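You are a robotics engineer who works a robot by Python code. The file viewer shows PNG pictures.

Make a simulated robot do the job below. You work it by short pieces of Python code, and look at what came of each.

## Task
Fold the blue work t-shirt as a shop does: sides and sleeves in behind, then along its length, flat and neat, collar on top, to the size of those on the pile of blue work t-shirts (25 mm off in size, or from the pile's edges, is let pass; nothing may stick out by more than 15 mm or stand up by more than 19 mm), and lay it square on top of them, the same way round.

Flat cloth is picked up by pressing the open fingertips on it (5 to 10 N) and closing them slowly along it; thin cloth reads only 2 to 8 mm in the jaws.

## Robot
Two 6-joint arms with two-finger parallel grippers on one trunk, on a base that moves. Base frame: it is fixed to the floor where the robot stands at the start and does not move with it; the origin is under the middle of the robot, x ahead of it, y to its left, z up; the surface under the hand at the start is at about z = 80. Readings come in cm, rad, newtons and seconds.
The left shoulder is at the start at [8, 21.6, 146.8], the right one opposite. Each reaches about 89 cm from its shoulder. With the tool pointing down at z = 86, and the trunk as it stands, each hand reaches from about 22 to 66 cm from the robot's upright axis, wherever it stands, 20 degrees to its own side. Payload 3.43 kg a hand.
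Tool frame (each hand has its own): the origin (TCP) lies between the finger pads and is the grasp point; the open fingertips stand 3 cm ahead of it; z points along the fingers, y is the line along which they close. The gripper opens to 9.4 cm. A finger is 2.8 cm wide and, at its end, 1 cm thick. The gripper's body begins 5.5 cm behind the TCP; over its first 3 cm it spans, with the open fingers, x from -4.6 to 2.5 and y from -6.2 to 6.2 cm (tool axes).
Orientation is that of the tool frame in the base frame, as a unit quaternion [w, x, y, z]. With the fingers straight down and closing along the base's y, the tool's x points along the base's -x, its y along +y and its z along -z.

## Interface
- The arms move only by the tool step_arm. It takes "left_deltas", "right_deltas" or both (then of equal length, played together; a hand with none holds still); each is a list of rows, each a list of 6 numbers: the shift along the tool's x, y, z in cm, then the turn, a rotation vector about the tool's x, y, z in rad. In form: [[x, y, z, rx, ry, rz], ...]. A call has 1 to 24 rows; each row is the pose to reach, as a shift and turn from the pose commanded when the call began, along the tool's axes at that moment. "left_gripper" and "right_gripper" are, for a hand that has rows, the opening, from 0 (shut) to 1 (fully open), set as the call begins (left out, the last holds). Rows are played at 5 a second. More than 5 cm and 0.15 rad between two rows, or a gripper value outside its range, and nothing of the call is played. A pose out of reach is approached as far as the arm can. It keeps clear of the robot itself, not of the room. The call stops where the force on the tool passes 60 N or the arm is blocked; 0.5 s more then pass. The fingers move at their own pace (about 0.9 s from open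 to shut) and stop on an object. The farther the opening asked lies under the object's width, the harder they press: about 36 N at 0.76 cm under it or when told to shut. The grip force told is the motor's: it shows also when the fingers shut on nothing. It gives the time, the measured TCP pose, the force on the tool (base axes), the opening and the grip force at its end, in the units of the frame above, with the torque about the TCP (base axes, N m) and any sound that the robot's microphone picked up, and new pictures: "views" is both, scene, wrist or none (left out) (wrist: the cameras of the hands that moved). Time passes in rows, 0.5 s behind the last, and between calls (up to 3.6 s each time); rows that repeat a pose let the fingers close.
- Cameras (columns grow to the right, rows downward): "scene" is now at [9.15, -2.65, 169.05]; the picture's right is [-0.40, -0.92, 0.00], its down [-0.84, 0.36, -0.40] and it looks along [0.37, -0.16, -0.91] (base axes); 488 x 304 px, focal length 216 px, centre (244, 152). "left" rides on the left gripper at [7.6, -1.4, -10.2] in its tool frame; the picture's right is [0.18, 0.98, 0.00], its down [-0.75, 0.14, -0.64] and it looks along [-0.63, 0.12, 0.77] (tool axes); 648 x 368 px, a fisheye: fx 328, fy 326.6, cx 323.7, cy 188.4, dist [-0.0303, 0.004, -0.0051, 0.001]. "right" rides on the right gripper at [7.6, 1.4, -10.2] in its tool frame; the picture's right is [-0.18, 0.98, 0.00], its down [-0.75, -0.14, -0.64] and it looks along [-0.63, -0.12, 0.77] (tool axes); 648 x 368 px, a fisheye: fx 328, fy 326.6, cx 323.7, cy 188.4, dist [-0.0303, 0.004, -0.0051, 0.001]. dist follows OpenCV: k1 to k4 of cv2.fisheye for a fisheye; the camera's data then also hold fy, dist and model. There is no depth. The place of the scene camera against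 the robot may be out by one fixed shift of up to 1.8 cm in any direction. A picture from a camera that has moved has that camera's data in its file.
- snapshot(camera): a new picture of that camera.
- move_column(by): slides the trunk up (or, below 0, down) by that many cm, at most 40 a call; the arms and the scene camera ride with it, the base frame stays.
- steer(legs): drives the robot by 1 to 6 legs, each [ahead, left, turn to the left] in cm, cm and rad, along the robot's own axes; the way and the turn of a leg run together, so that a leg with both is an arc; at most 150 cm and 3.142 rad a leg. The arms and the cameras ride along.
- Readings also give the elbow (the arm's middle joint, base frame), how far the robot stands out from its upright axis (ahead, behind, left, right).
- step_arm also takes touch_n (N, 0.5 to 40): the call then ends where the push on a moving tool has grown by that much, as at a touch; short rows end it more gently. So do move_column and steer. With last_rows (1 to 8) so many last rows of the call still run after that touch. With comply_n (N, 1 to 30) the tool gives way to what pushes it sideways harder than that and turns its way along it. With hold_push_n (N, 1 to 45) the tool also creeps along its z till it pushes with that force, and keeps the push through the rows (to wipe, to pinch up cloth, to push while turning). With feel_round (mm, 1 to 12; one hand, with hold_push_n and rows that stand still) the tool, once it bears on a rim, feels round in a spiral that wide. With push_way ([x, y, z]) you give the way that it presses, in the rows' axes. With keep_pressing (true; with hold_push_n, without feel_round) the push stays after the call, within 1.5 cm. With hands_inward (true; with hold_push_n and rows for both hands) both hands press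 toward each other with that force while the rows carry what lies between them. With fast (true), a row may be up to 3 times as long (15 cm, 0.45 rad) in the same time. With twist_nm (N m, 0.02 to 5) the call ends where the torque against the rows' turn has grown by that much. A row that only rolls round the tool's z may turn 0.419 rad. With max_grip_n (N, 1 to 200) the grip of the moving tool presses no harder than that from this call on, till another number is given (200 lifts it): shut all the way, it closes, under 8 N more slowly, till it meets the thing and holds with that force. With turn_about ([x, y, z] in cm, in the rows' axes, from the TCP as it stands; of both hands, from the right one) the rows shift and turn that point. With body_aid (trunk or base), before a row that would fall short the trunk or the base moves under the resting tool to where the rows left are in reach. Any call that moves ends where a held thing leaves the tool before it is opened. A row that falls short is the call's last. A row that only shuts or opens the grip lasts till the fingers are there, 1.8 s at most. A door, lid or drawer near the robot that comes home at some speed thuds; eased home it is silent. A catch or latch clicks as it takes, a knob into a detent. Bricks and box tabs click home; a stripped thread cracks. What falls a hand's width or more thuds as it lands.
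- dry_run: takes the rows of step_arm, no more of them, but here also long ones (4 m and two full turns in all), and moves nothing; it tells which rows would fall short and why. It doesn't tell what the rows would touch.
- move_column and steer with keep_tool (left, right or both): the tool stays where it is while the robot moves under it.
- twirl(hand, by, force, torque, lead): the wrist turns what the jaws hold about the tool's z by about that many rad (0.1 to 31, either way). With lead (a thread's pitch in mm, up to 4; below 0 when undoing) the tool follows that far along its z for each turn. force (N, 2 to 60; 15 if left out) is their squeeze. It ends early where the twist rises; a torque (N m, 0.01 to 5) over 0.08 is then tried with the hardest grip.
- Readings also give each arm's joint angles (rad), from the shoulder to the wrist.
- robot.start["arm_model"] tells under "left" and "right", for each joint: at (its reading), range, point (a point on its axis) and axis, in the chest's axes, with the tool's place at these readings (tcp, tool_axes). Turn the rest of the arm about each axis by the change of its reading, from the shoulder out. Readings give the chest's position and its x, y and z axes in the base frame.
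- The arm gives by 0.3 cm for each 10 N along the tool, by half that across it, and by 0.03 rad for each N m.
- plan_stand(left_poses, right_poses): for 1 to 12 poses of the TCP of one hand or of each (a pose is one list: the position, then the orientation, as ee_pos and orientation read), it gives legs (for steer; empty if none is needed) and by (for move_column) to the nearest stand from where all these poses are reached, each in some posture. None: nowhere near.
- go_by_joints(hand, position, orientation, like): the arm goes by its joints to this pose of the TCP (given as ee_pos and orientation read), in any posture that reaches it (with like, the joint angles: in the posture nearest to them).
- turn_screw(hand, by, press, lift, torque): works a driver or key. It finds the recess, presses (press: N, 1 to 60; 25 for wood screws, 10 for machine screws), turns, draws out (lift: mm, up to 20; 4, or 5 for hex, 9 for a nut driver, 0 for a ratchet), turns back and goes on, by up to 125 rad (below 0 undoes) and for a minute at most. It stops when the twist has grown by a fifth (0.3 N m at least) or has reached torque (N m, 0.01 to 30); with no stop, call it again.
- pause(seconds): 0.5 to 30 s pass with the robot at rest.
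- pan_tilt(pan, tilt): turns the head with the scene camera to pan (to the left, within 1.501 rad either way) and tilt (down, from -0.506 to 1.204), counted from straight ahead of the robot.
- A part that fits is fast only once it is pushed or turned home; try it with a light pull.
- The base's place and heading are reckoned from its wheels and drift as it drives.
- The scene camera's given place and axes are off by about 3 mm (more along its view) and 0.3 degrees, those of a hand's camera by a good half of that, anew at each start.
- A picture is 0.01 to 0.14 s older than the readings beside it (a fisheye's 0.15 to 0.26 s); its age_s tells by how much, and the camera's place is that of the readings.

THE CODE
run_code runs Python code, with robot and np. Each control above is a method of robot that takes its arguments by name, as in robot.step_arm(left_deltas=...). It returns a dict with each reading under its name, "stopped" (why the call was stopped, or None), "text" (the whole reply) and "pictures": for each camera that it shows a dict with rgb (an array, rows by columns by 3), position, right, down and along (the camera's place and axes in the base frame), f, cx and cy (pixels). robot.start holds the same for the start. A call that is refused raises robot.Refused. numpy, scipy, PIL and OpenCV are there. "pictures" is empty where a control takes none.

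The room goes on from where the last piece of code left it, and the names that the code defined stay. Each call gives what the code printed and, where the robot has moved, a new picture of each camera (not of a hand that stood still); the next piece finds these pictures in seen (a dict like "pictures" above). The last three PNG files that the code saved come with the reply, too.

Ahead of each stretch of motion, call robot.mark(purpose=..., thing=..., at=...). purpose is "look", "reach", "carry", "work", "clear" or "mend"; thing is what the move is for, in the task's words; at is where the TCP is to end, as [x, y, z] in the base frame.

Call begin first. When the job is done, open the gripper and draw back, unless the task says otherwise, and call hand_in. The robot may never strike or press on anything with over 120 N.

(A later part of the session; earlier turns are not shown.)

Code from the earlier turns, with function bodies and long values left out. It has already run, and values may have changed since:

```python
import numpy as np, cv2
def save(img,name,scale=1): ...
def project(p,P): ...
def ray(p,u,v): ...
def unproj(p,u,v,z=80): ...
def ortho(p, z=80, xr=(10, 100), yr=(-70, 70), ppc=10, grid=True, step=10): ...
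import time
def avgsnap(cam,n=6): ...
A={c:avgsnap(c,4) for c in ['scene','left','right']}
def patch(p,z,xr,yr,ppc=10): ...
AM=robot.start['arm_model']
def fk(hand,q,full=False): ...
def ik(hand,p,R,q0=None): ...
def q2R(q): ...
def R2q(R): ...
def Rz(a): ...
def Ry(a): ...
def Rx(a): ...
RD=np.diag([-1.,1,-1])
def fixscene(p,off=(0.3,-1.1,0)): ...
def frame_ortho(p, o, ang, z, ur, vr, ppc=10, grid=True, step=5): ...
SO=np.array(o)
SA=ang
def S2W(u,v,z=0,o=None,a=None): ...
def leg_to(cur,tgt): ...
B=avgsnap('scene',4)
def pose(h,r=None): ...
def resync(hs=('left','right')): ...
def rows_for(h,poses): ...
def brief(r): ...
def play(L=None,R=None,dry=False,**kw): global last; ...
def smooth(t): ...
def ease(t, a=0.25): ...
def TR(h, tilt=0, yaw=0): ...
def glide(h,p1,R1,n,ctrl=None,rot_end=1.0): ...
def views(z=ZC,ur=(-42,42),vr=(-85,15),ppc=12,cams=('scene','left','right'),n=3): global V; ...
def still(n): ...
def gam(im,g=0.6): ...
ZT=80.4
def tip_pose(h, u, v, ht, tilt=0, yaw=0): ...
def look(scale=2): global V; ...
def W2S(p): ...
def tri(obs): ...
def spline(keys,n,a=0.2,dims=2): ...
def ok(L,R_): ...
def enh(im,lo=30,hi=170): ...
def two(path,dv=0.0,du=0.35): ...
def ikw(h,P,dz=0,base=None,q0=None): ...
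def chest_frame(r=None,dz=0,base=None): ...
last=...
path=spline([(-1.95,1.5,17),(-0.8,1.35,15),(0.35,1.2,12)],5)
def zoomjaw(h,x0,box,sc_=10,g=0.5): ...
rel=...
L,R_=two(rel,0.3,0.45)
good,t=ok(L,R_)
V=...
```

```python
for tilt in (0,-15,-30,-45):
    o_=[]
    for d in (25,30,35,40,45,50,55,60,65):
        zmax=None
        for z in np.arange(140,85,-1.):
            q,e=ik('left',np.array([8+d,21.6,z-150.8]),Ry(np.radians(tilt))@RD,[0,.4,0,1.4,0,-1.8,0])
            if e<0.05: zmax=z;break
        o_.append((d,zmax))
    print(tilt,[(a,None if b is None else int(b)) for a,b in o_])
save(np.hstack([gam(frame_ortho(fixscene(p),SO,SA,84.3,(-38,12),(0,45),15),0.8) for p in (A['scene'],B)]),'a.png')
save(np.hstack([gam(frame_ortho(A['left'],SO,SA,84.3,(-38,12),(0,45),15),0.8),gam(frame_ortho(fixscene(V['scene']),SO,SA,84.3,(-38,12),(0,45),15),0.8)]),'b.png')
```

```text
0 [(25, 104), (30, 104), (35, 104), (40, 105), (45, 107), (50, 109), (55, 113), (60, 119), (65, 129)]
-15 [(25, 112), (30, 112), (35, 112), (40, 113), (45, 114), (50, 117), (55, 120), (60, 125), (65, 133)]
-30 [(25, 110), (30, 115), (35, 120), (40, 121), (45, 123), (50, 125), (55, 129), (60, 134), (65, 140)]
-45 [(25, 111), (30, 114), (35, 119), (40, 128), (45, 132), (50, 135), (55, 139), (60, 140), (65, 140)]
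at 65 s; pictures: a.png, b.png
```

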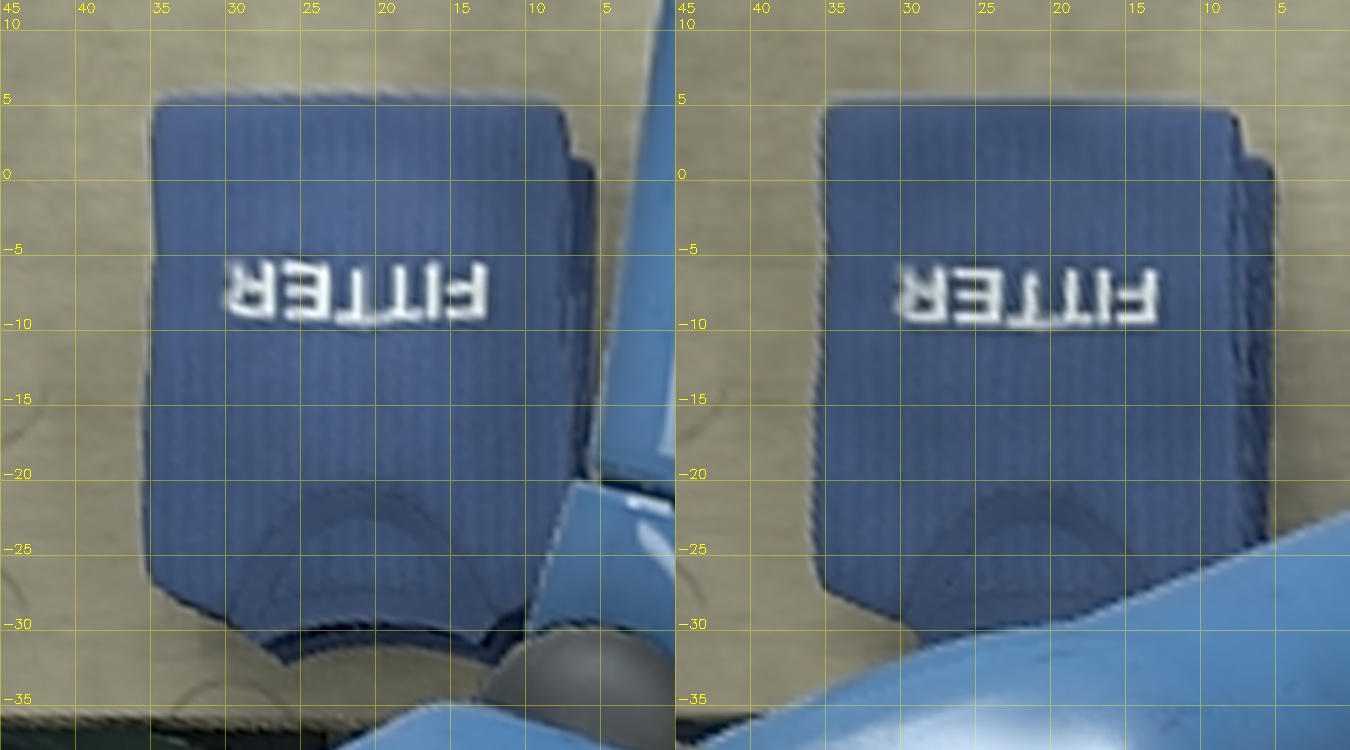

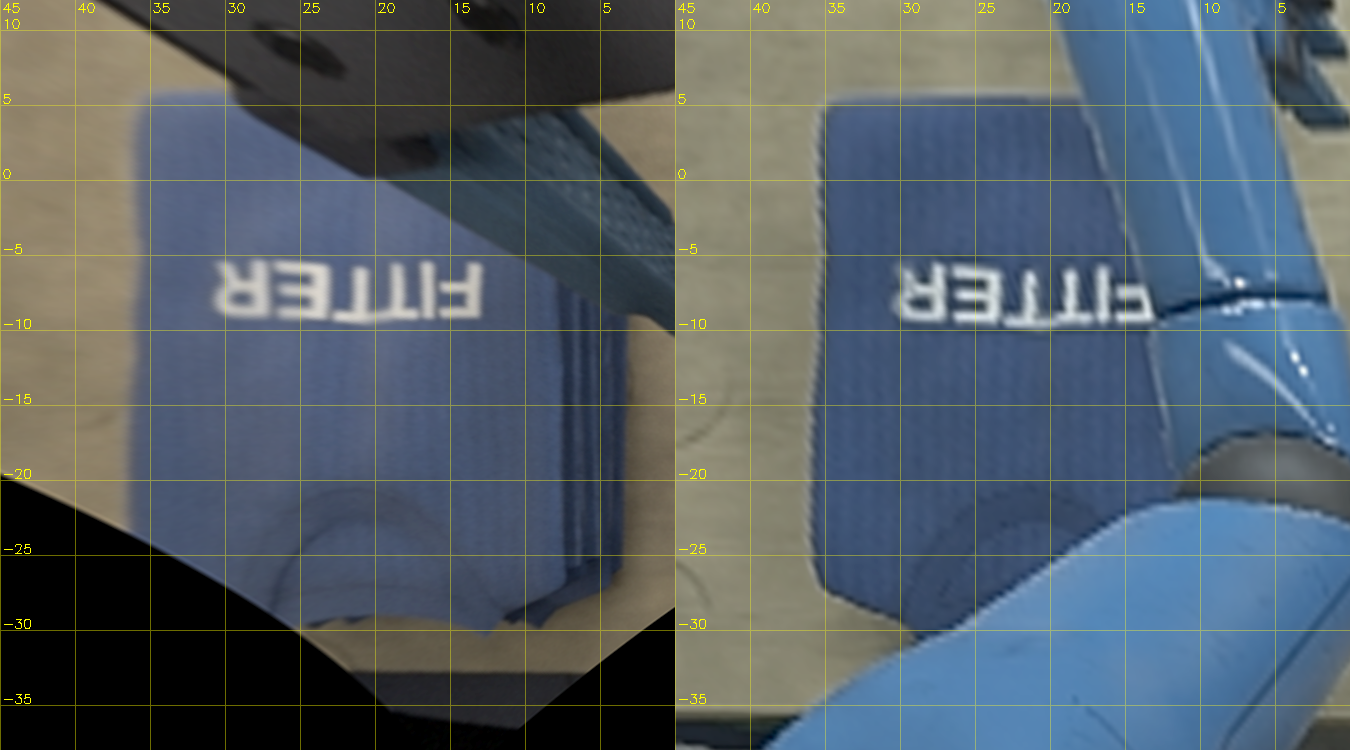

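```python
import itertools
# analytic reach model in the table frame (u,v,z)
def arm_pts(h,P,R,stand,cz):
    u0,v0,th=stand;Rc=Rz(th);c=np.array([u0,v0,cz])
    p=Rc.T@(P-c);Rr=Rc.T@R
    w=p-20.5*Rr[:,2]
    sh=np.array([7.97,21.57 if h=='left' else -21.57,0.02])
    d=w-sh;rho=np.hypot(d[0],d[1]);az=np.arctan2(d[1],d[0]);D=np.linalg.norm(d)
    L1,L2=36.43,21.58*0+np.linalg.norm(np.array(AM['left']['point'][5])-np.array(AM['left']['point'][3]))
    if D>L1+L2-0.6 or D<10: return None
    al=np.arccos((L1**2+D**2-L2**2)/(2*L1*D));el=np.arctan2(d[2],rho)-al
    e=sh+L1*np.array([np.cos(el)*np.cos(az),np.cos(el)*np.sin(az),np.sin(el)])
    fe=np.arctan2(w[2]-e[2],np.hypot(*(w-sh)[:2])-L1*np.cos(el))+FOFF
    f=np.array([np.cos(fe)*np.cos(az),np.cos(fe)*np.sin(az),np.sin(fe)])
    q6=np.arccos(np.clip(f@Rr[:,2],-1,1))
    T=lambda x:Rc@x+c
    return dict(sh=T(sh),e=T(e),w=T(w),p=P,q6=q6,D=D,el=el,bend=np.pi-np.arccos((L1**2+L2**2-D**2)/(2*L1*L2)))
m=AM['left'];dd=np.array(m['point'][5])-np.array(m['point'][3])
FOFF=np.arcsin(0.3034)-np.arctan2(dd[2],np.hypot(dd[0],dd[1]));print(FOFF,np.linalg.norm(dd))
def segd(a,b,c,d):
    t=np.linspace(0,1,15)[:,None];P=a+(b-a)*t;Q=c+(d-c)*t
    return np.min(np.linalg.norm(P[:,None]-Q[None],axis=2))
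def pair(u,v,ht,psi,phi,half=7.2,conv=0):
    # fold axis along u at psi=0; phi>0: fingers lean toward the hem side; returns TCP poses in table frame
    Rp=Rz(np.radians(psi))@Rx(np.radians(phi));out={}
    for h,sg in (('left',-1),('right',1)):
        R=Rp@Ry(np.radians(conv*sg))@(RD if h=='left' else Rz(np.pi)@RD)
        tip=np.array([u,v,ZT+ht])+Rp@np.array([sg*half,0,0])
        out[h]=(tip-3*R[:,2],R)
    return out
def feas(pp,stand,cz,q6max=1.98):
    a=arm_pts('left',*pp['left'],stand,cz);b=arm_pts('right',*pp['right'],stand,cz)
    if a is None or b is None: return False,0
    cl=min(segd(a['e'],a['w'],b['e'],b['w']),segd(a['w'],a['p'],b['e'],b['w']),segd(a['e'],a['w'],b['w'],b['p']))
    return (max(a['q6'],b['q6'])<q6max and max(a['bend'],b['bend'])<2.45),cl
print(pair(0,0,0,0,30)['left'][1][:,2])
for th in (20,30,40,50):
  for u0,v0 in ((-60,-45),(-60,-52),(-62,-56),(-66,-60),(-68,-66)):
    st_=(u0,v0,np.radians(th))
    czs=[(cz,round(feas(pair(-11.4,-33,0,0,0),st_,cz)[1],1)) for cz in (130,134,138,142,146,150) if feas(pair(-11.4,-33,0,0,0),st_,cz)[0]]
    res=[]
    for ht,dv in ((24,-8),(30,-10),(37,-10),(37,-20)):
        best=None
        for psi in range(0,-91,-10):
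            for phi in (0,15,30,45,60):
                f,cl=feas(pair(-11.4,-33+dv,ht,psi,phi),st_,150.5)
                if f and cl>10.5: best=(psi,phi);break
            if best: break
        res.append(best)
    print(th,(u0,v0),[(a,float(b)) for a,b in czs[-1:]],res)
```

```text
0.11594285849659039 31.96732237770314
[ 0.         0.5       -0.8660254]
20 (-60, -45) [(146, 9.6)] [(-40, 15), (-40, 45), (-50, 45), (-50, 45)]
20 (-60, -52) [(142, 10.4)] [(-30, 15), (-30, 45), (-30, 60), (-50, 45)]
20 (-62, -56) [(134, 10.2)] [(-20, 30), (-30, 45), (-30, 60), (-40, 60)]
20 (-66, -60) [] [(-20, 15), (-30, 30), (-30, 45), (-40, 45)]
20 (-68, -66) [] [(-20, 0), (-20, 30), (-20, 45), (-30, 45)]
30 (-60, -45) [(150, 9.9)] [(-30, 15), (-40, 30), (-40, 45), (-60, 45)]
30 (-60, -52) [(146, 10.5)] [(-20, 15), (-40, 30), (-40, 45), (-50, 45)]
30 (-62, -56) [(142, 10.6)] [(-20, 15), (-30, 30), (-30, 45), (-40, 45)]
30 (-66, -60) [(134, 10.4)] [(-20, 0), (-20, 30), (-20, 45), (-30, 45)]
30 (-68, -66) [] [(-10, 0), (-20, 15), (-20, 45), (-30, 45)]
40 (-60, -45) [(146, 8.4)] [(-40, 15), (-40, 30), (-40, 45), (-70, 45)]
40 (-60, -52) [(150, 10.6)] [(-20, 15), (-30, 30), (-30, 45), (-50, 45)]
40 (-62, -56) [(146, 10.6)] [(-20, 15), (-30, 30), (-30, 45), (-40, 45)]
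40 (-66, -60) [(138, 10.2)] [(-20, 0), (-20, 30), (-20, 45), (-40, 45)]
40 (-68, -66) [(130, 10.5)] [(-10, 0), (-20, 15), (-20, 30), (-30, 30)]
50 (-60, -45) [(142, 7.3)] [(-40, 15), (-50, 30), (-50, 45), None]
50 (-60, -52) [(146, 9.3)] [(-30, 15), (-40, 30), (-40, 45), (-60, 45)]
50 (-62, -56) [(142, 9.5)] [(-20, 15), (-30, 30), (-30, 45), (-50, 45)]
50 (-66, -60) [(134, 9.4)] [(-20, 15), (-30, 30), (-30, 45), (-40, 45)]
50 (-68, -66) [(130, 10.1)] [(-10, 0), (-20, 15), (-20, 30), (-30, 45)]
at 65 s; pictures: none, as the robot has not moved
```

```python
def T2W(P):
    return (S2W(*P[0]),Rz(SA)@P[1])
def virt(P,stand,cz):
    u0,v0,th=stand;Rc=Rz(th);c=np.array([u0,v0,cz])
    c1,R1=chest_frame()
    return (R1@(Rc.T@(P[0]-c))+c1,R1@Rc.T@P[1])
def vok(pps,stand,cz):
    return ok([virt(p['left'],stand,cz) for p in pps],[virt(p['right'],stand,cz) for p in pps])
HF=8.0
for st_ in [(-62,-52,np.radians(32)),(-61,-52,np.radians(36)),(-61,-49,np.radians(32))]:
    print(st_)
    for cz in (139.4,142,144,146):
        pps=[pair(-11.4,-33,8,0,0,HF),pair(-11.4,-33,0,0,0,HF)]
        print('  pick',cz,feas(pps[1],st_,cz),vok(pps,st_,cz)[1][:200])
    keys=[(-11.4,-36,4.5,0,0),(-11.4,-40,10,-1,0),(-11.4,-44,16,-8,4),(-11.4,-46,22,-20,16),(-10.5,-46,28,-31,30),(-9,-45,34,-41,42),(-7,-43,39,-50,46)]
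    pps=[pair(*k,HF) for k in keys]
    print('  lift',[ (feas(p,st_,150.5)[0],round(float(feas(p,st_,150.5)[1]),1)) for p in pps]);print('  ',vok(pps,st_,150.5)[1][:600])
```

```text
(-62, -52, np.float64(0.5585053606381855))
  pick 139.4 (np.True_, np.float64(10.388931138627886)) every row is in reach
  pick 142 (np.True_, np.float64(10.687014352790191)) every row is in reach
  pick 144 (np.True_, np.float64(11.043972814844722)) every row is in reach
  pick 146 (np.True_, np.float64(11.583475241231664)) every row is in reach
  lift [(np.True_, 10.8), (np.True_, 9.0), (np.True_, 9.0), (np.True_, 10.2), (np.True_, 11.7), (np.True_, 13.3), (np.True_, 15.0)]
   left hand would fall short: row 5, 6, 7 (row 5: the arm would meet the robot's body; short by 3.4 cm and 0.175 rad; another posture of the arm reaches the last pose; with body_aid the robot looks for a place from which the rows are in reach)
(-61, -52, np.float64(0.6283185307179586))
  pick 139.4 (np.True_, np.float64(10.333191040320873)) every row is in reach
  pick 142 (np.True_, np.float64(10.542101210826337)) every row is in reach
  pick 144 (np.True_, np.float64(10.796726111563155)) every row is in reach
  pick 146 (np.True_, np.float64(11.157020051073651)) every row is in reach
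  lift [(np.True_, 10.5), (np.True_, 9.0), (np.True_, 8.9), (np.True_, 10.1), (np.True_, 11.5), (np.True_, 13.1), (np.True_, 14.9)]
   left hand would fall short: row 4, 5, 6, 7 (row 4: the arm would meet the robot's body; short by 1.7 cm and 0.087 rad; no clear posture reaches the last pose from here; it does with the base -10.0 cm ahead and 0.0 to the left; it does with the tool turned by [0.017, 0.262, 0.0] rad about the base axes; with body_aid the robot looks for a place from which the rows are in reach)
(-61, -49, np.float64(0.5585053606381855))
  pick 139.4 (np.True_, np.float64(9.877045920416018)) every row is in reach
  pick 142 (np.True_, np.float64(10.10855797487185)) every row is in reach
  pick 144 (np.True_, np.float64(10.37097074400741)) every row is in reach
  pick 146 (np.True_, np.float64(10.740453029990084)) every row is in reach
  lift [(np.True_, 10.0), (np.True_, 8.4), (np.True_, 8.3), (np.True_, 9.4), (np.True_, 11.0), (np.True_, 12.7), (np.True_, 14.6)]
   left hand would fall short: row 4, 5, 6, 7 (row 4: the arm would meet the robot's body; short by 2.0 cm and 0.105 rad; no clear posture reaches the last pose from here; it does with the base -10.0 cm ahead and 0.0 to the left; it does with the tool turned by [0.0, 0.262, 0.0] rad about the base axes; with body_aid the robot looks for a place from which the rows are in reach)
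at 65 s; pictures: scene
```

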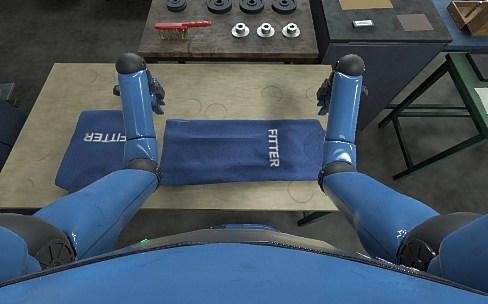

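```python
c1,R1=chest_frame()
t0=time.time();BND={}
for q1 in (0.6,0.3,0,-0.2,-0.4,-0.6,-0.8):
    lo,hi=-0.7,0.9
    for it in range(6):
        q2=(lo+hi)/2
        p,R=fk('left',[q1,q2,0,min(2.2,2.1-q2*0.8),0,-1.5,-1.0])
        g,t=ok([(R1@p+c1,R1@R)],None)
        if g: hi=q2
        else: lo=q2
    BND[q1]=hi
print(BND,time.time()-t0)
```

```text
{0.6: -0.2749999999999999, 0.3: -0.5499999999999999, 0: -0.6749999999999999, -0.2: -0.6749999999999999, -0.4: -0.6749999999999999, -0.6: -0.6749999999999999, -0.8: -0.6749999999999999} 2.3416121006011963
at 65 s; pictures: scene
```

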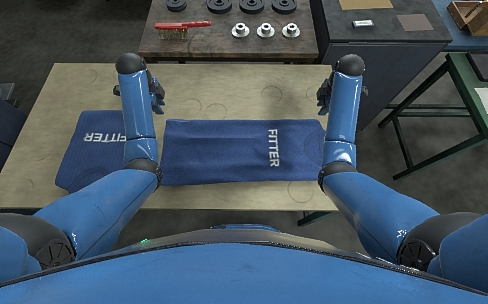

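```python
st_=(-62,-52,np.radians(32))
pps=[pair(*k,HF) for k in keys]
Ls=[virt(p['left'],st_,150.5) for p in pps];Rs=[virt(p['right'],st_,150.5) for p in pps]
print('L',ok(Ls,None)[1][:400]);print('R',ok(None,Rs)[1][:400])
q=None
for P in Ls:
    q,e=ikw('left',P,q0=q);print(np.round(q,2),round(e,2),ok([P],None)[1][:120])
q=None
for P in Rs:
    q,e=ikw('right',P,q0=q);print(np.round(q,2),round(e,2),ok(None,[P])[1][:120])
```

```text
L left hand would fall short: row 5, 6, 7 (row 5: the arm would meet the other arm; short by 6.0 cm and 0.314 rad; another posture of the arm reaches the last pose; with body_aid the robot looks for a place from which the rows are in reach)
R every row is in reach
[-0.7   0.4   0.    0.97  0.   -1.37  0.14] 0.0 every row is in reach
[-0.77  0.37  0.    1.18  0.   -1.55  0.2 ] 0.0 every row is in reach
[-0.87  0.4   0.    1.33 -0.07 -1.74  0.16] 0.0 every row is in reach
[-0.97  0.42  0.    1.45 -0.29 -1.88 -0.03] 0.0 every row is in reach
[-1.04  0.42  0.    1.57 -0.56 -1.91 -0.27] 0.0 left hand would fall short: row 1 (row 1: the arm would meet the robot's body; short by 2.0 cm and 0.017 rad; no clear p
[-1.05  0.41  0.    1.7  -0.74 -1.83 -0.53] 0.0 left hand would fall short: row 1 (row 1: the arm would meet the robot's body; short by 2.5 cm and 0.035 rad; no clear p
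[-0.97  0.42  0.    1.82 -0.72 -1.75 -0.77] 0.0 every row is in reach
[-0.08  0.51  0.    0.79  0.   -1.29 -2.5 ] 0.0 every row is in reach
[-0.01  0.36  0.    1.2   0.   -1.56 -2.55] 0.0 every row is in reach
[ 0.11  0.26  0.    1.54  0.06 -1.76 -2.54] 0.0 every row is in reach
[ 0.27  0.15  0.    1.85  0.23 -1.82 -2.43] 0.0 every row is in reach
[ 0.39  0.06  0.    2.08  0.4  -1.77 -2.28] 0.0 every row is in reach
[ 0.43  0.01  0.    2.26  0.46 -1.66 -2.11] 0.0 every row is in reach
[ 0.35  0.06  0.    2.36  0.35 -1.67 -1.89] 0.0 every row is in reach
at 65 s; pictures: scene
```

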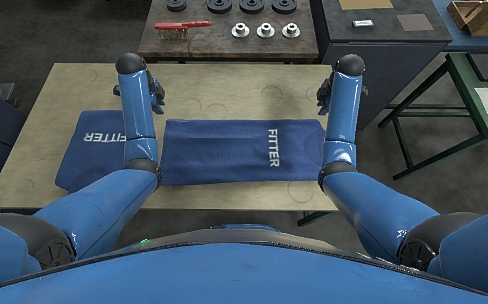

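```python
def feas2(pp,stand,cz,clmin=10.0):
    f,cl=feas(pp,stand,cz)
    if not f or cl<clmin: return False
    a=arm_pts('left',*pp['left'],stand,cz);d=a['w']-a['sh']
    return np.arctan2(d[1],d[0])-stand[2]>-0.93
out=[]
for th in (10,15,20,25,30):
  for u0,v0 in ((-58,-48),(-60,-50),(-62,-52),(-64,-55),(-66,-59)):
    st_=(u0,v0,np.radians(th))
    czs=[cz for cz in (131,134,137,139.4,142,144,146) if feas2(pair(-11.4,-33,0,0,0,HF),st_,cz)]
    if not czs: continue
    res=[]
    for ht,dv in ((10,-6),(16,-8),(22,-9),(28,-9),(34,-8)):
        best=None
        for psi in range(0,-71,-4):
            for phi in (0,8,16,24,32,40,48):
                if feas2(pair(-11.4,-33+dv,ht,psi,phi,HF),st_,150.5): best=(psi,phi);break
            if best: break
        res.append(best)
    print(th,(u0,v0),(czs[0],czs[-1]),res)
```

```text
10 (-58, -48) (131, 142) [(-4, 0), (-8, 0), (-28, 32), (-40, 40), (-44, 48)]
10 (-60, -50) (131, 137) [(-4, 0), (-8, 0), (-24, 32), (-32, 48), (-40, 48)]
10 (-62, -52) (131, 131) [(-4, 0), (-8, 0), (-20, 24), (-28, 48), (-36, 48)]
15 (-58, -48) (131, 144) [(-8, 0), (-8, 0), (-28, 24), (-44, 32), (-48, 40)]
15 (-60, -50) (131, 139.4) [(-4, 0), (-8, 0), (-20, 32), (-32, 40), (-40, 48)]
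15 (-62, -52) (131, 137) [(0, 0), (-8, 0), (-20, 16), (-28, 40), (-32, 48)]
20 (-58, -48) (131, 146) [(-8, 0), (-8, 0), (-24, 24), (-44, 32), (-52, 40)]
20 (-60, -50) (131, 144) [(-4, 0), (-8, 0), (-20, 16), (-36, 32), (-44, 40)]
20 (-62, -52) (131, 139.4) [(-4, 0), (-8, 0), (-8, 0), (-28, 40), (-32, 48)]
20 (-64, -55) (131, 134) [(0, 0), (-8, 0), (-8, 0), (-20, 40), (-28, 48)]
25 (-58, -48) (131, 146) [(-8, 0), (-12, 0), (-20, 16), (-44, 24), (-52, 32)]
25 (-60, -50) (131, 146) [(-8, 0), (-8, 0), (-12, 0), (-40, 24), (-48, 32)]
25 (-62, -52) (131, 142) [(-4, 0), (-8, 0), (-8, 0), (-28, 32), (-36, 40)]
25 (-64, -55) (131, 137) [(0, 0), (-8, 0), (-8, 0), (-20, 32), (-28, 40)]
30 (-58, -48) (131, 146) [(-8, 0), (-12, 0), (-16, 8), (-52, 16), (-60, 32)]
30 (-60, -50) (131, 146) [(-8, 0), (-12, 0), (-12, 0), (-40, 24), (-48, 32)]
30 (-62, -52) (131, 146) [(-8, 0), (-8, 0), (-12, 0), (-28, 24), (-40, 32)]
30 (-64, -55) (131, 139.4) [(-4, 0), (-8, 0), (-8, 0), (-16, 32), (-32, 40)]
30 (-66, -59) (131, 134) [(0, 0), (-4, 0), (-4, 0), (-12, 32), (-16, 48)]
at 65 s; pictures: none, as the robot has not moved
```

```python
def stand_now(r=None):
    c,Rc=chest_frame(r);q=W2S(c);return (q[0],q[1],np.arctan2(Rc[1,0],Rc[0,0])-SA),q[2]
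print(stand_now())
ST=(-64,-55,np.radians(26))
pps=[pair(-11.4,-33,6,0,0,HF),pair(-11.4,-33,-0.2,0,0,HF),pair(-11.4,-36.5,4,-2,0,HF),pair(-11.4,-40,8,-6,0,HF)]
print([feas2(p,ST,136) for p in pps],vok(pps,ST,136))
keys=[(-11.4,-40,22.5,-6,0),(-11.2,-40.5,25,-13,12),(-11,-40.5,28,-22,27),(-10.8,-39.5,34,-35,40),(-12,-37,39,-50,44),(-15,-32,42,-64,44)]
pps=[pair(*k,HF) for k in keys]
print([feas2(p,ST,150.5) for p in pps],vok(pps,ST,150.5))
```

```text
((np.float64(-59.34450311417037), np.float64(-33.20521269518122), np.float64(-0.0015370330781017683)), np.float64(139.36999999999998))
[np.True_, np.True_, np.True_, np.True_] (True, 'every row is in reach')
[np.True_, False, np.True_, np.True_, np.True_, np.True_] (True, 'every row is in reach')
at 65 s; pictures: scene
```

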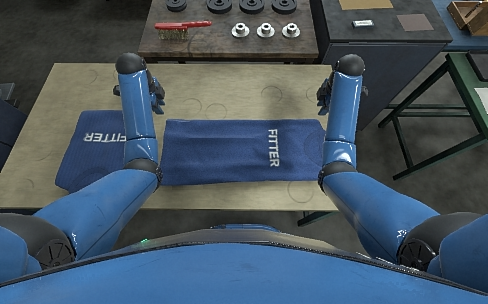

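```python
def drive_to(stand,**kw):
    global last
    cur,_=stand_now();leg=leg_to(cur,stand);print('leg',np.round(leg,3))
    last=robot.steer(legs=[leg],**kw);brief(last);resync();print(stand_now())
robot.mark(purpose='reach',thing='blue work t-shirt, length fold line',at=[float(x) for x in S2W(-19.4,-33,83.6)])
drive_to(ST)
last=robot.move_column(by=136-last['chest position'][2]);brief(last);resync();print(stand_now())
V={c:avgsnap(c,5) for c in ('scene','left','right')}
save(gam(frame_ortho(fixscene(V['scene']),SO,SA,80.6,(-42,42),(-85,45),11),0.8),'a.png')
save(gam(frame_ortho(V['right'],SO,SA,80.6,(-42,42),(-85,45),11),0.8),'b.png')
save(gam(frame_ortho(V['left'],SO,SA,80.6,(-42,42),(-85,45),11),0.8),'c.png')
```

```text
leg [ -9.505 -20.372   0.455]
t 66.5 stopped None
  left uvz [-22.8   -0.65  94.87] F [ 1.5 -0.4  0.9] w 2.85 g 0.1 q [0.19, 0.464, 0.0, 1.428, 0.014, -1.792, -1.754]
  right uvz [  2.68 -56.94  94.81] F [ 0.4  0.9 -0.1] w 2.83 g 0.0 q [0.182, 0.436, 0.0, 1.477, 0.019, -1.81, -1.745]
  chest [-1.32, -31.24, 139.36]
((np.float64(-63.820197900163016), np.float64(-54.54530538904359), np.float64(0.4387325950990738)), np.float64(139.35999999999999))
t 67.6 stopped None
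  left uvz [-22.87  -0.43  91.38] F [ 1.2 -1.9 -0.4] w 2.85 g 0.0 q [0.188, 0.463, 0.0, 1.428, 0.014, -1.792, -1.754]
  right uvz [  2.67 -56.71  91.55] F [ 0.1  0.  -1.2] w 2.83 g 0.0 q [0.182, 0.436, 0.0, 1.475, 0.019, -1.81, -1.745]
  chest [-1.34, -30.86, 136.05]
((np.float64(-63.900695476787384), np.float64(-54.17339123206969), np.float64(0.43863644012442915)), np.float64(136.04999999999998))
at 68 s; pictures: scene, right, left, a.png, b.png, c.png
```

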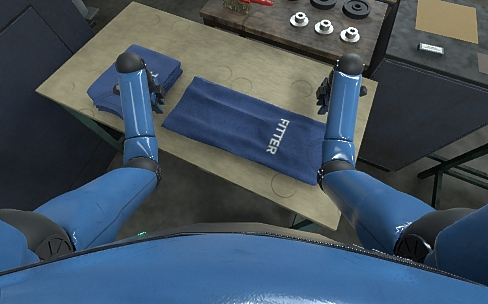

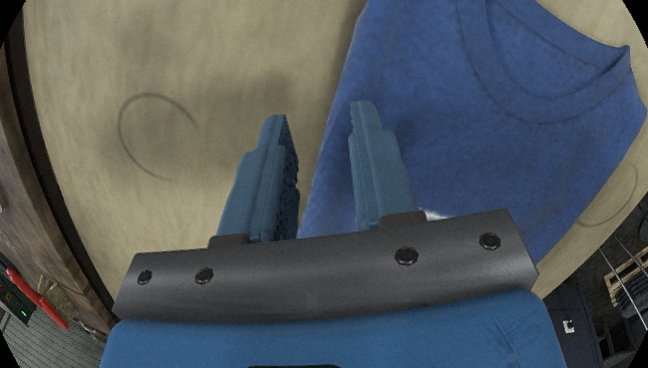

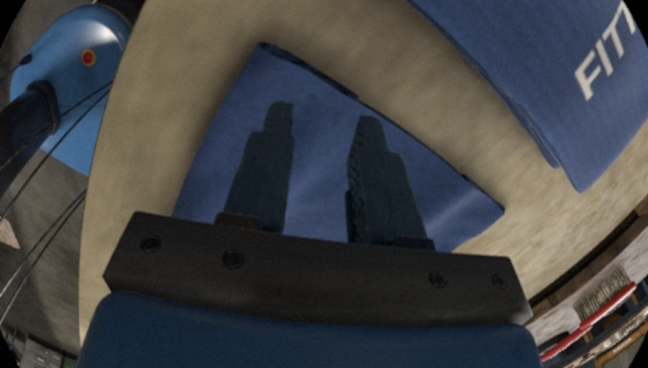

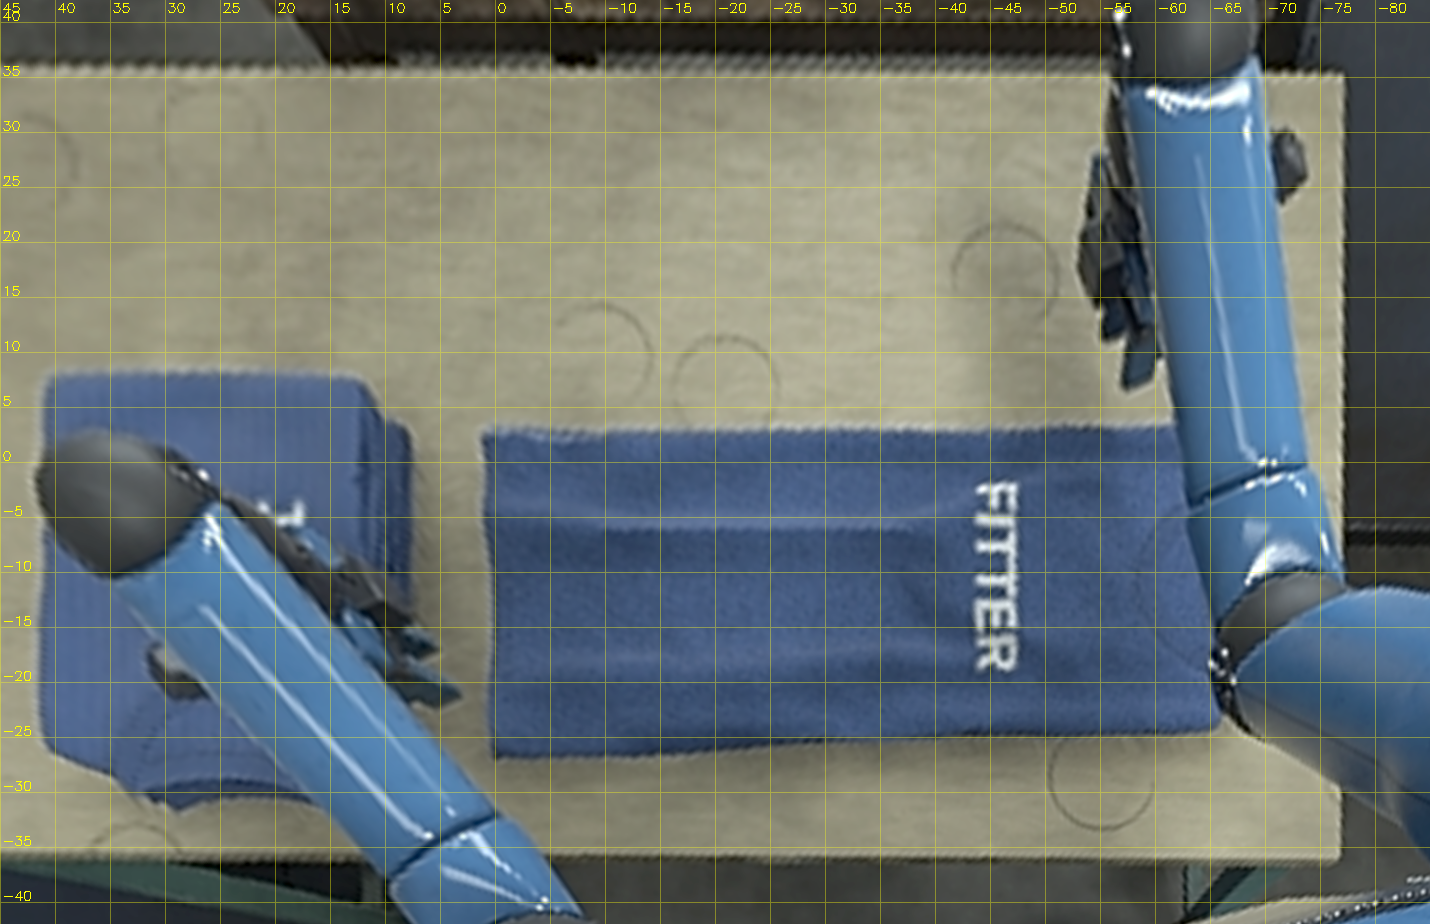

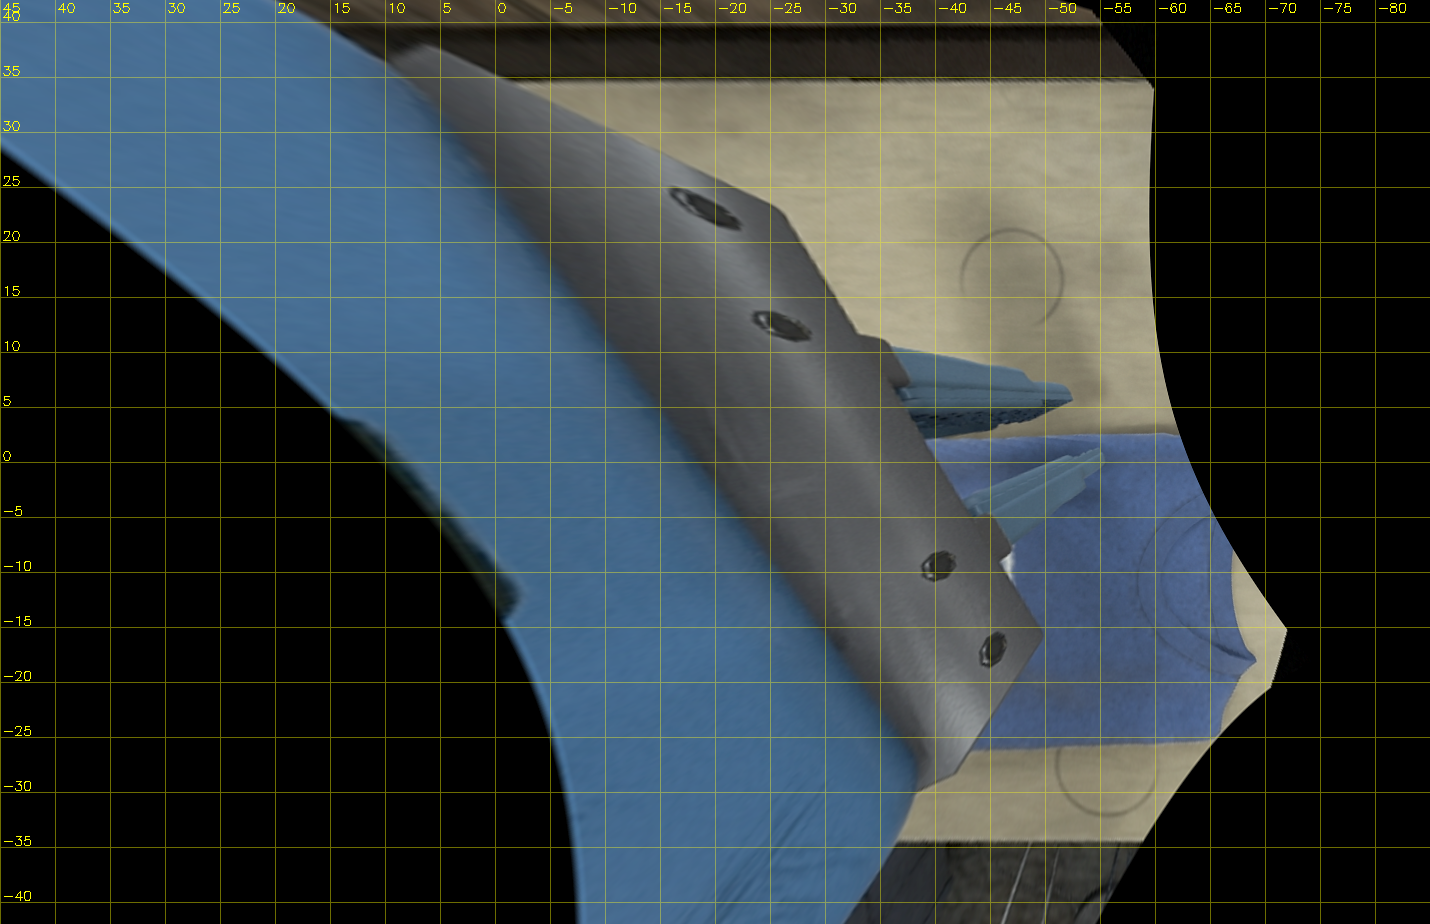

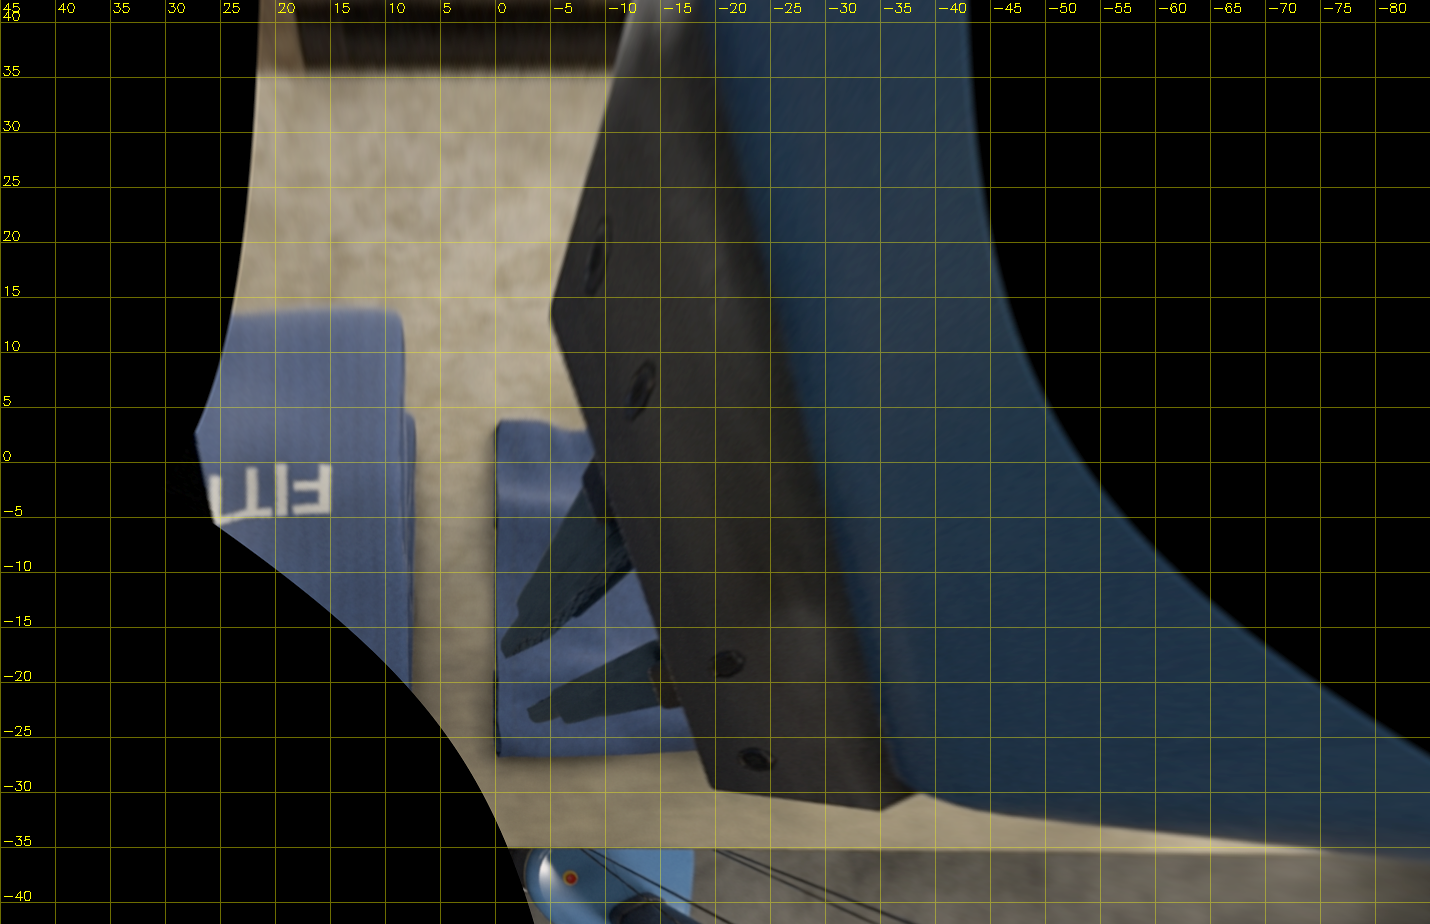

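```python
def W2T(P): return (W2S(P[0]),Rz(-SA)@P[1])
def clear_path(L,R_):
    st_,cz=stand_now();o_=[]
    for a,b in zip(L,R_):
        f,cl=feas({'left':W2T(a),'right':W2T(b)},st_,cz);o_.append(round(float(cl),1))
    return o_
UC,VC=-11.45,-32.3
pp=pair(UC,VC,4.0,0,0,HF)
gl,gr=T2W(pp['left']),T2W(pp['right'])
L=glide('left',gl[0],gl[1],15,ctrl=np.r_[gl[0][:2],92]);R_=glide('right',gr[0],gr[1],15,ctrl=np.r_[gr[0][:2],92])
print(clear_path(L,R_));good,t=ok(L,R_);print(t)
if good:
    r=play(L,R_,left_gripper=0.85,right_gripper=0.85)
    V={c:avgsnap(c,5) for c in ('scene','left','right')}
    save(np.vstack([gam(frame_ortho(V['right'],SO,SA,81.0,(-15,10),(-75,5),17),0.8),gam(frame_ortho(V['left'],SO,SA,81.0,(-33,-8),(-75,5),17),0.7)]),'b.png')
```

```text
[49.7, 48.2, 45.9, 42.8, 35.7, 29.5, 24.3, 20.0, 16.5, 13.9, 12.0, 11.0, 10.6, 10.5, 10.5]
every row is in reach
t 71.5 stopped None
  left uvz [-19.47 -32.21  87.39] F [1.  0.4 0.3] w 7.95 g 0.0 q [-0.461, 0.316, 0.0, 1.534, -0.003, -1.848, 0.017]
  right uvz [ -3.5 -32.3  87.3] F [ 0.1 -0.4  0. ] w 7.95 g 0.1 q [-0.276, 0.705, 0.0, 0.887, -0.003, -1.593, -2.428]
  chest [-1.28, -30.87, 136.05]
at 72 s; pictures: scene, right, left, b.png
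```

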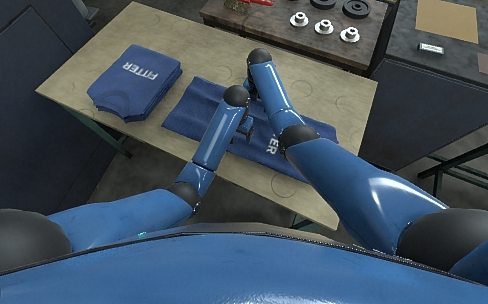

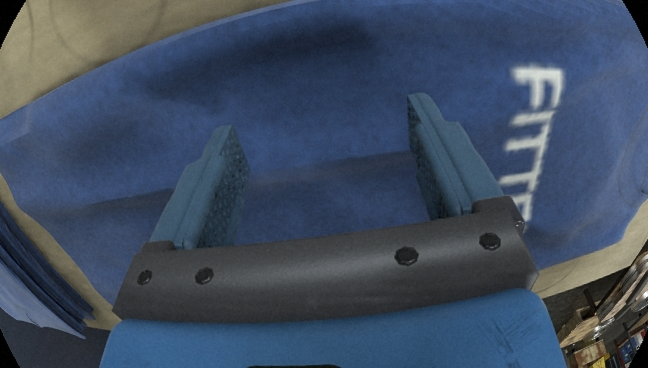

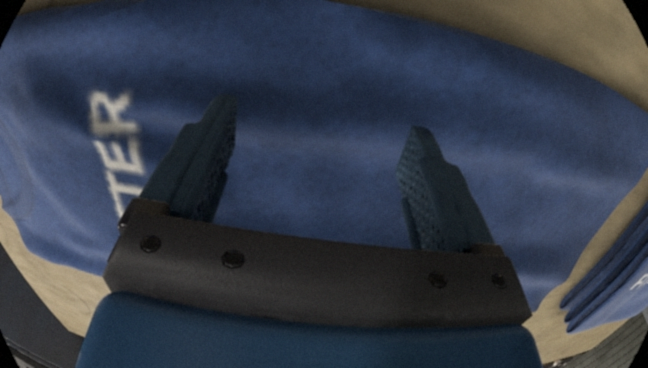

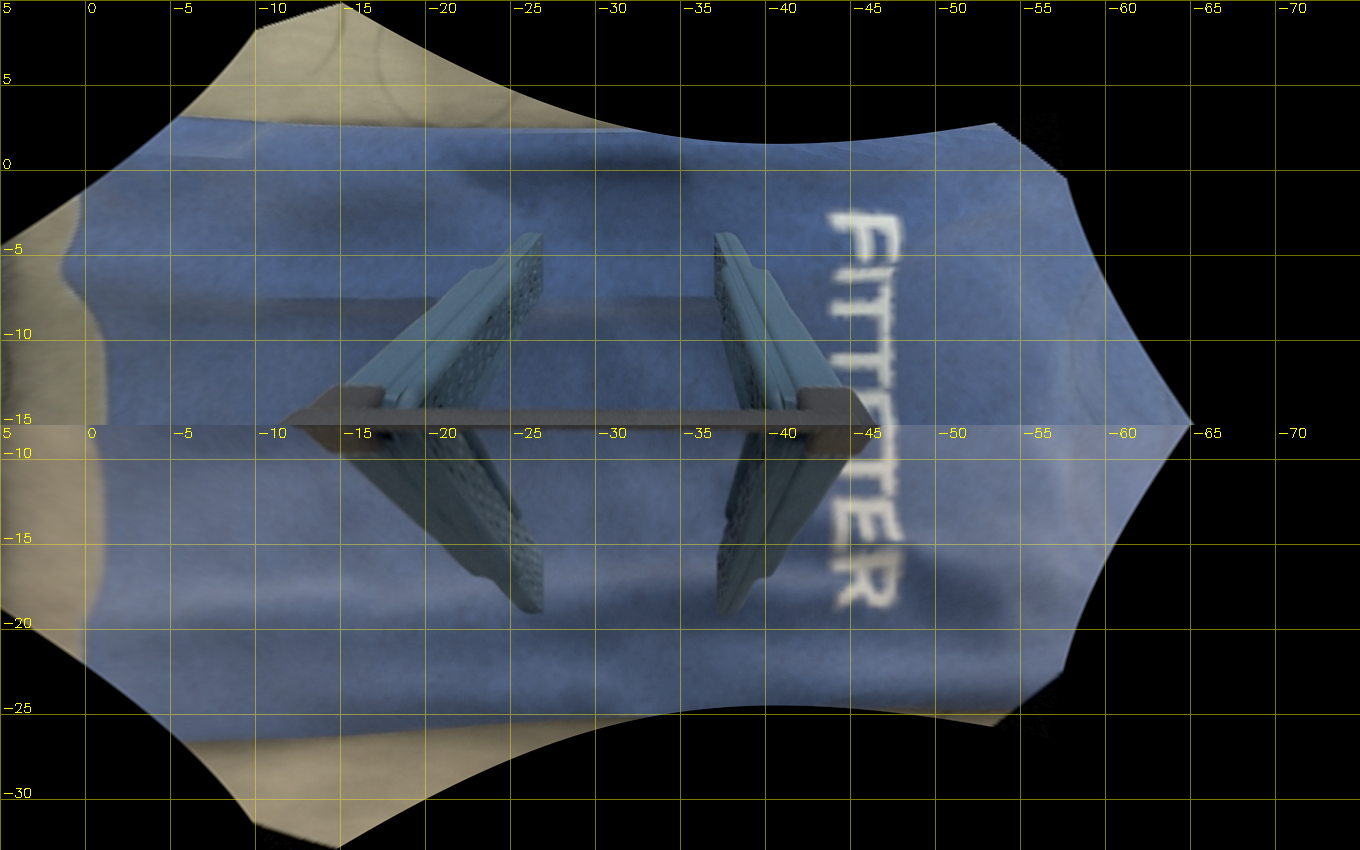

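```python
UC,HF=-11.6,8.4
pp=pair(UC,VC,0.6,0,0,HF)
gl,gr=T2W(pp['left']),T2W(pp['right'])
L=glide('left',gl[0],gl[1],4);R_=glide('right',gr[0],gr[1],4)
r=play(L,R_)
r=play(*still(6),hold_push_n=8)
if min(r['left_ft_force'][2],r['right_ft_force'][2])<5: r=play(*still(4),hold_push_n=8)
if min(r['left_ft_force'][2],r['right_ft_force'][2])>5:
    for g in (0.62,0.42,0.24):
        r=play(*still(2),hold_push_n=8,left_gripper=g,right_gripper=g)
    r=play(*still(2),hold_push_n=8,left_gripper=0,right_gripper=0)
    look()
```

```text
t 72.9 stopped None
  left uvz [-19.97 -32.24  83.98] F [ 0.3 -0.1  0.6] w 7.95 g 0.0 q [-0.461, 0.29, 0.0, 1.463, -0.003, -1.754, 0.017]
  right uvz [ -3.26 -32.28  83.93] F [ 1.4 -1.4 -0.9] w 7.95 g 0.0 q [-0.272, 0.744, 0.0, 0.71, -0.003, -1.456, -2.429]
  chest [-1.28, -30.87, 136.05]
t 74.3 stopped None
  left uvz [-20.03 -32.27  83.51] F [-0.5 -0.2  7.2] w 7.95 g 0.2 q [-0.461, 0.29, 0.0, 1.447, -0.002, -1.735, 0.017]
  right uvz [ -3.24 -32.24  83.44] F [-0.3 -2.   8. ] w 7.95 g 0.1 q [-0.272, 0.757, 0.0, 0.663, -0.003, -1.421, -2.429]
  chest [-1.46, -30.9, 136.06]
t 75.9 stopped None
  left uvz [-20.04 -32.27  83.48] F [ 0.3 -0.5  8.1] w 5.78 g 0.6 q [-0.457, 0.284, 0.0, 1.452, 0.002, -1.728, 0.016]
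  right uvz [ -3.22 -32.25  83.45] F [ 1.2 -0.5  8.3] w 5.67 g 0.5 q [-0.272, 0.759, 0.0, 0.661, -0.002, -1.417, -2.429]
  chest [-1.49, -30.95, 136.05]
t 77.7 stopped None
  left uvz [-20.   -32.22  83.49] F [0.3 0.  8. ] w 3.85 g 1.2 q [-0.457, 0.291, 0.0, 1.443, 0.003, -1.735, 0.014]
  right uvz [ -3.23 -32.23  83.44] F [-1.5 -0.1  7.7] w 4.0 g 0.1 q [-0.272, 0.756, 0.0, 0.665, -0.002, -1.421, -2.431]
  chest [-1.47, -30.91, 136.04]
t 79.3 stopped None
  left uvz [-20.02 -32.26  83.49] F [1.5 0.6 7.9] w 2.08 g 2.3 q [-0.459, 0.284, 0.0, 1.452, 0.002, -1.73, 0.017]
  right uvz [ -3.23 -32.24  83.44] F [ 0.5 -0.2  6.4] w 2.2 g 1.3 q [-0.272, 0.759, 0.0, 0.661, 0.0, -1.421, -2.431]
  chest [-1.46, -30.9, 136.05]
t 80.8 stopped None
  left uvz [-20.04 -32.24  83.49] F [0.1 0.4 9.2] w 0.85 g 23.4 q [-0.459, 0.286, 0.0, 1.45, 0.0, -1.73, 0.017]
  right uvz [ -3.23 -32.26  83.48] F [ 1.7 -1.   5.8] w 0.82 g 24.4 q [-0.271, 0.752, 0.0, 0.675, 0.0, -1.422, -2.433]
  chest [-1.49, -30.91, 136.05]
at 81 s; pictures: scene, right, left, s.png, h.png
```

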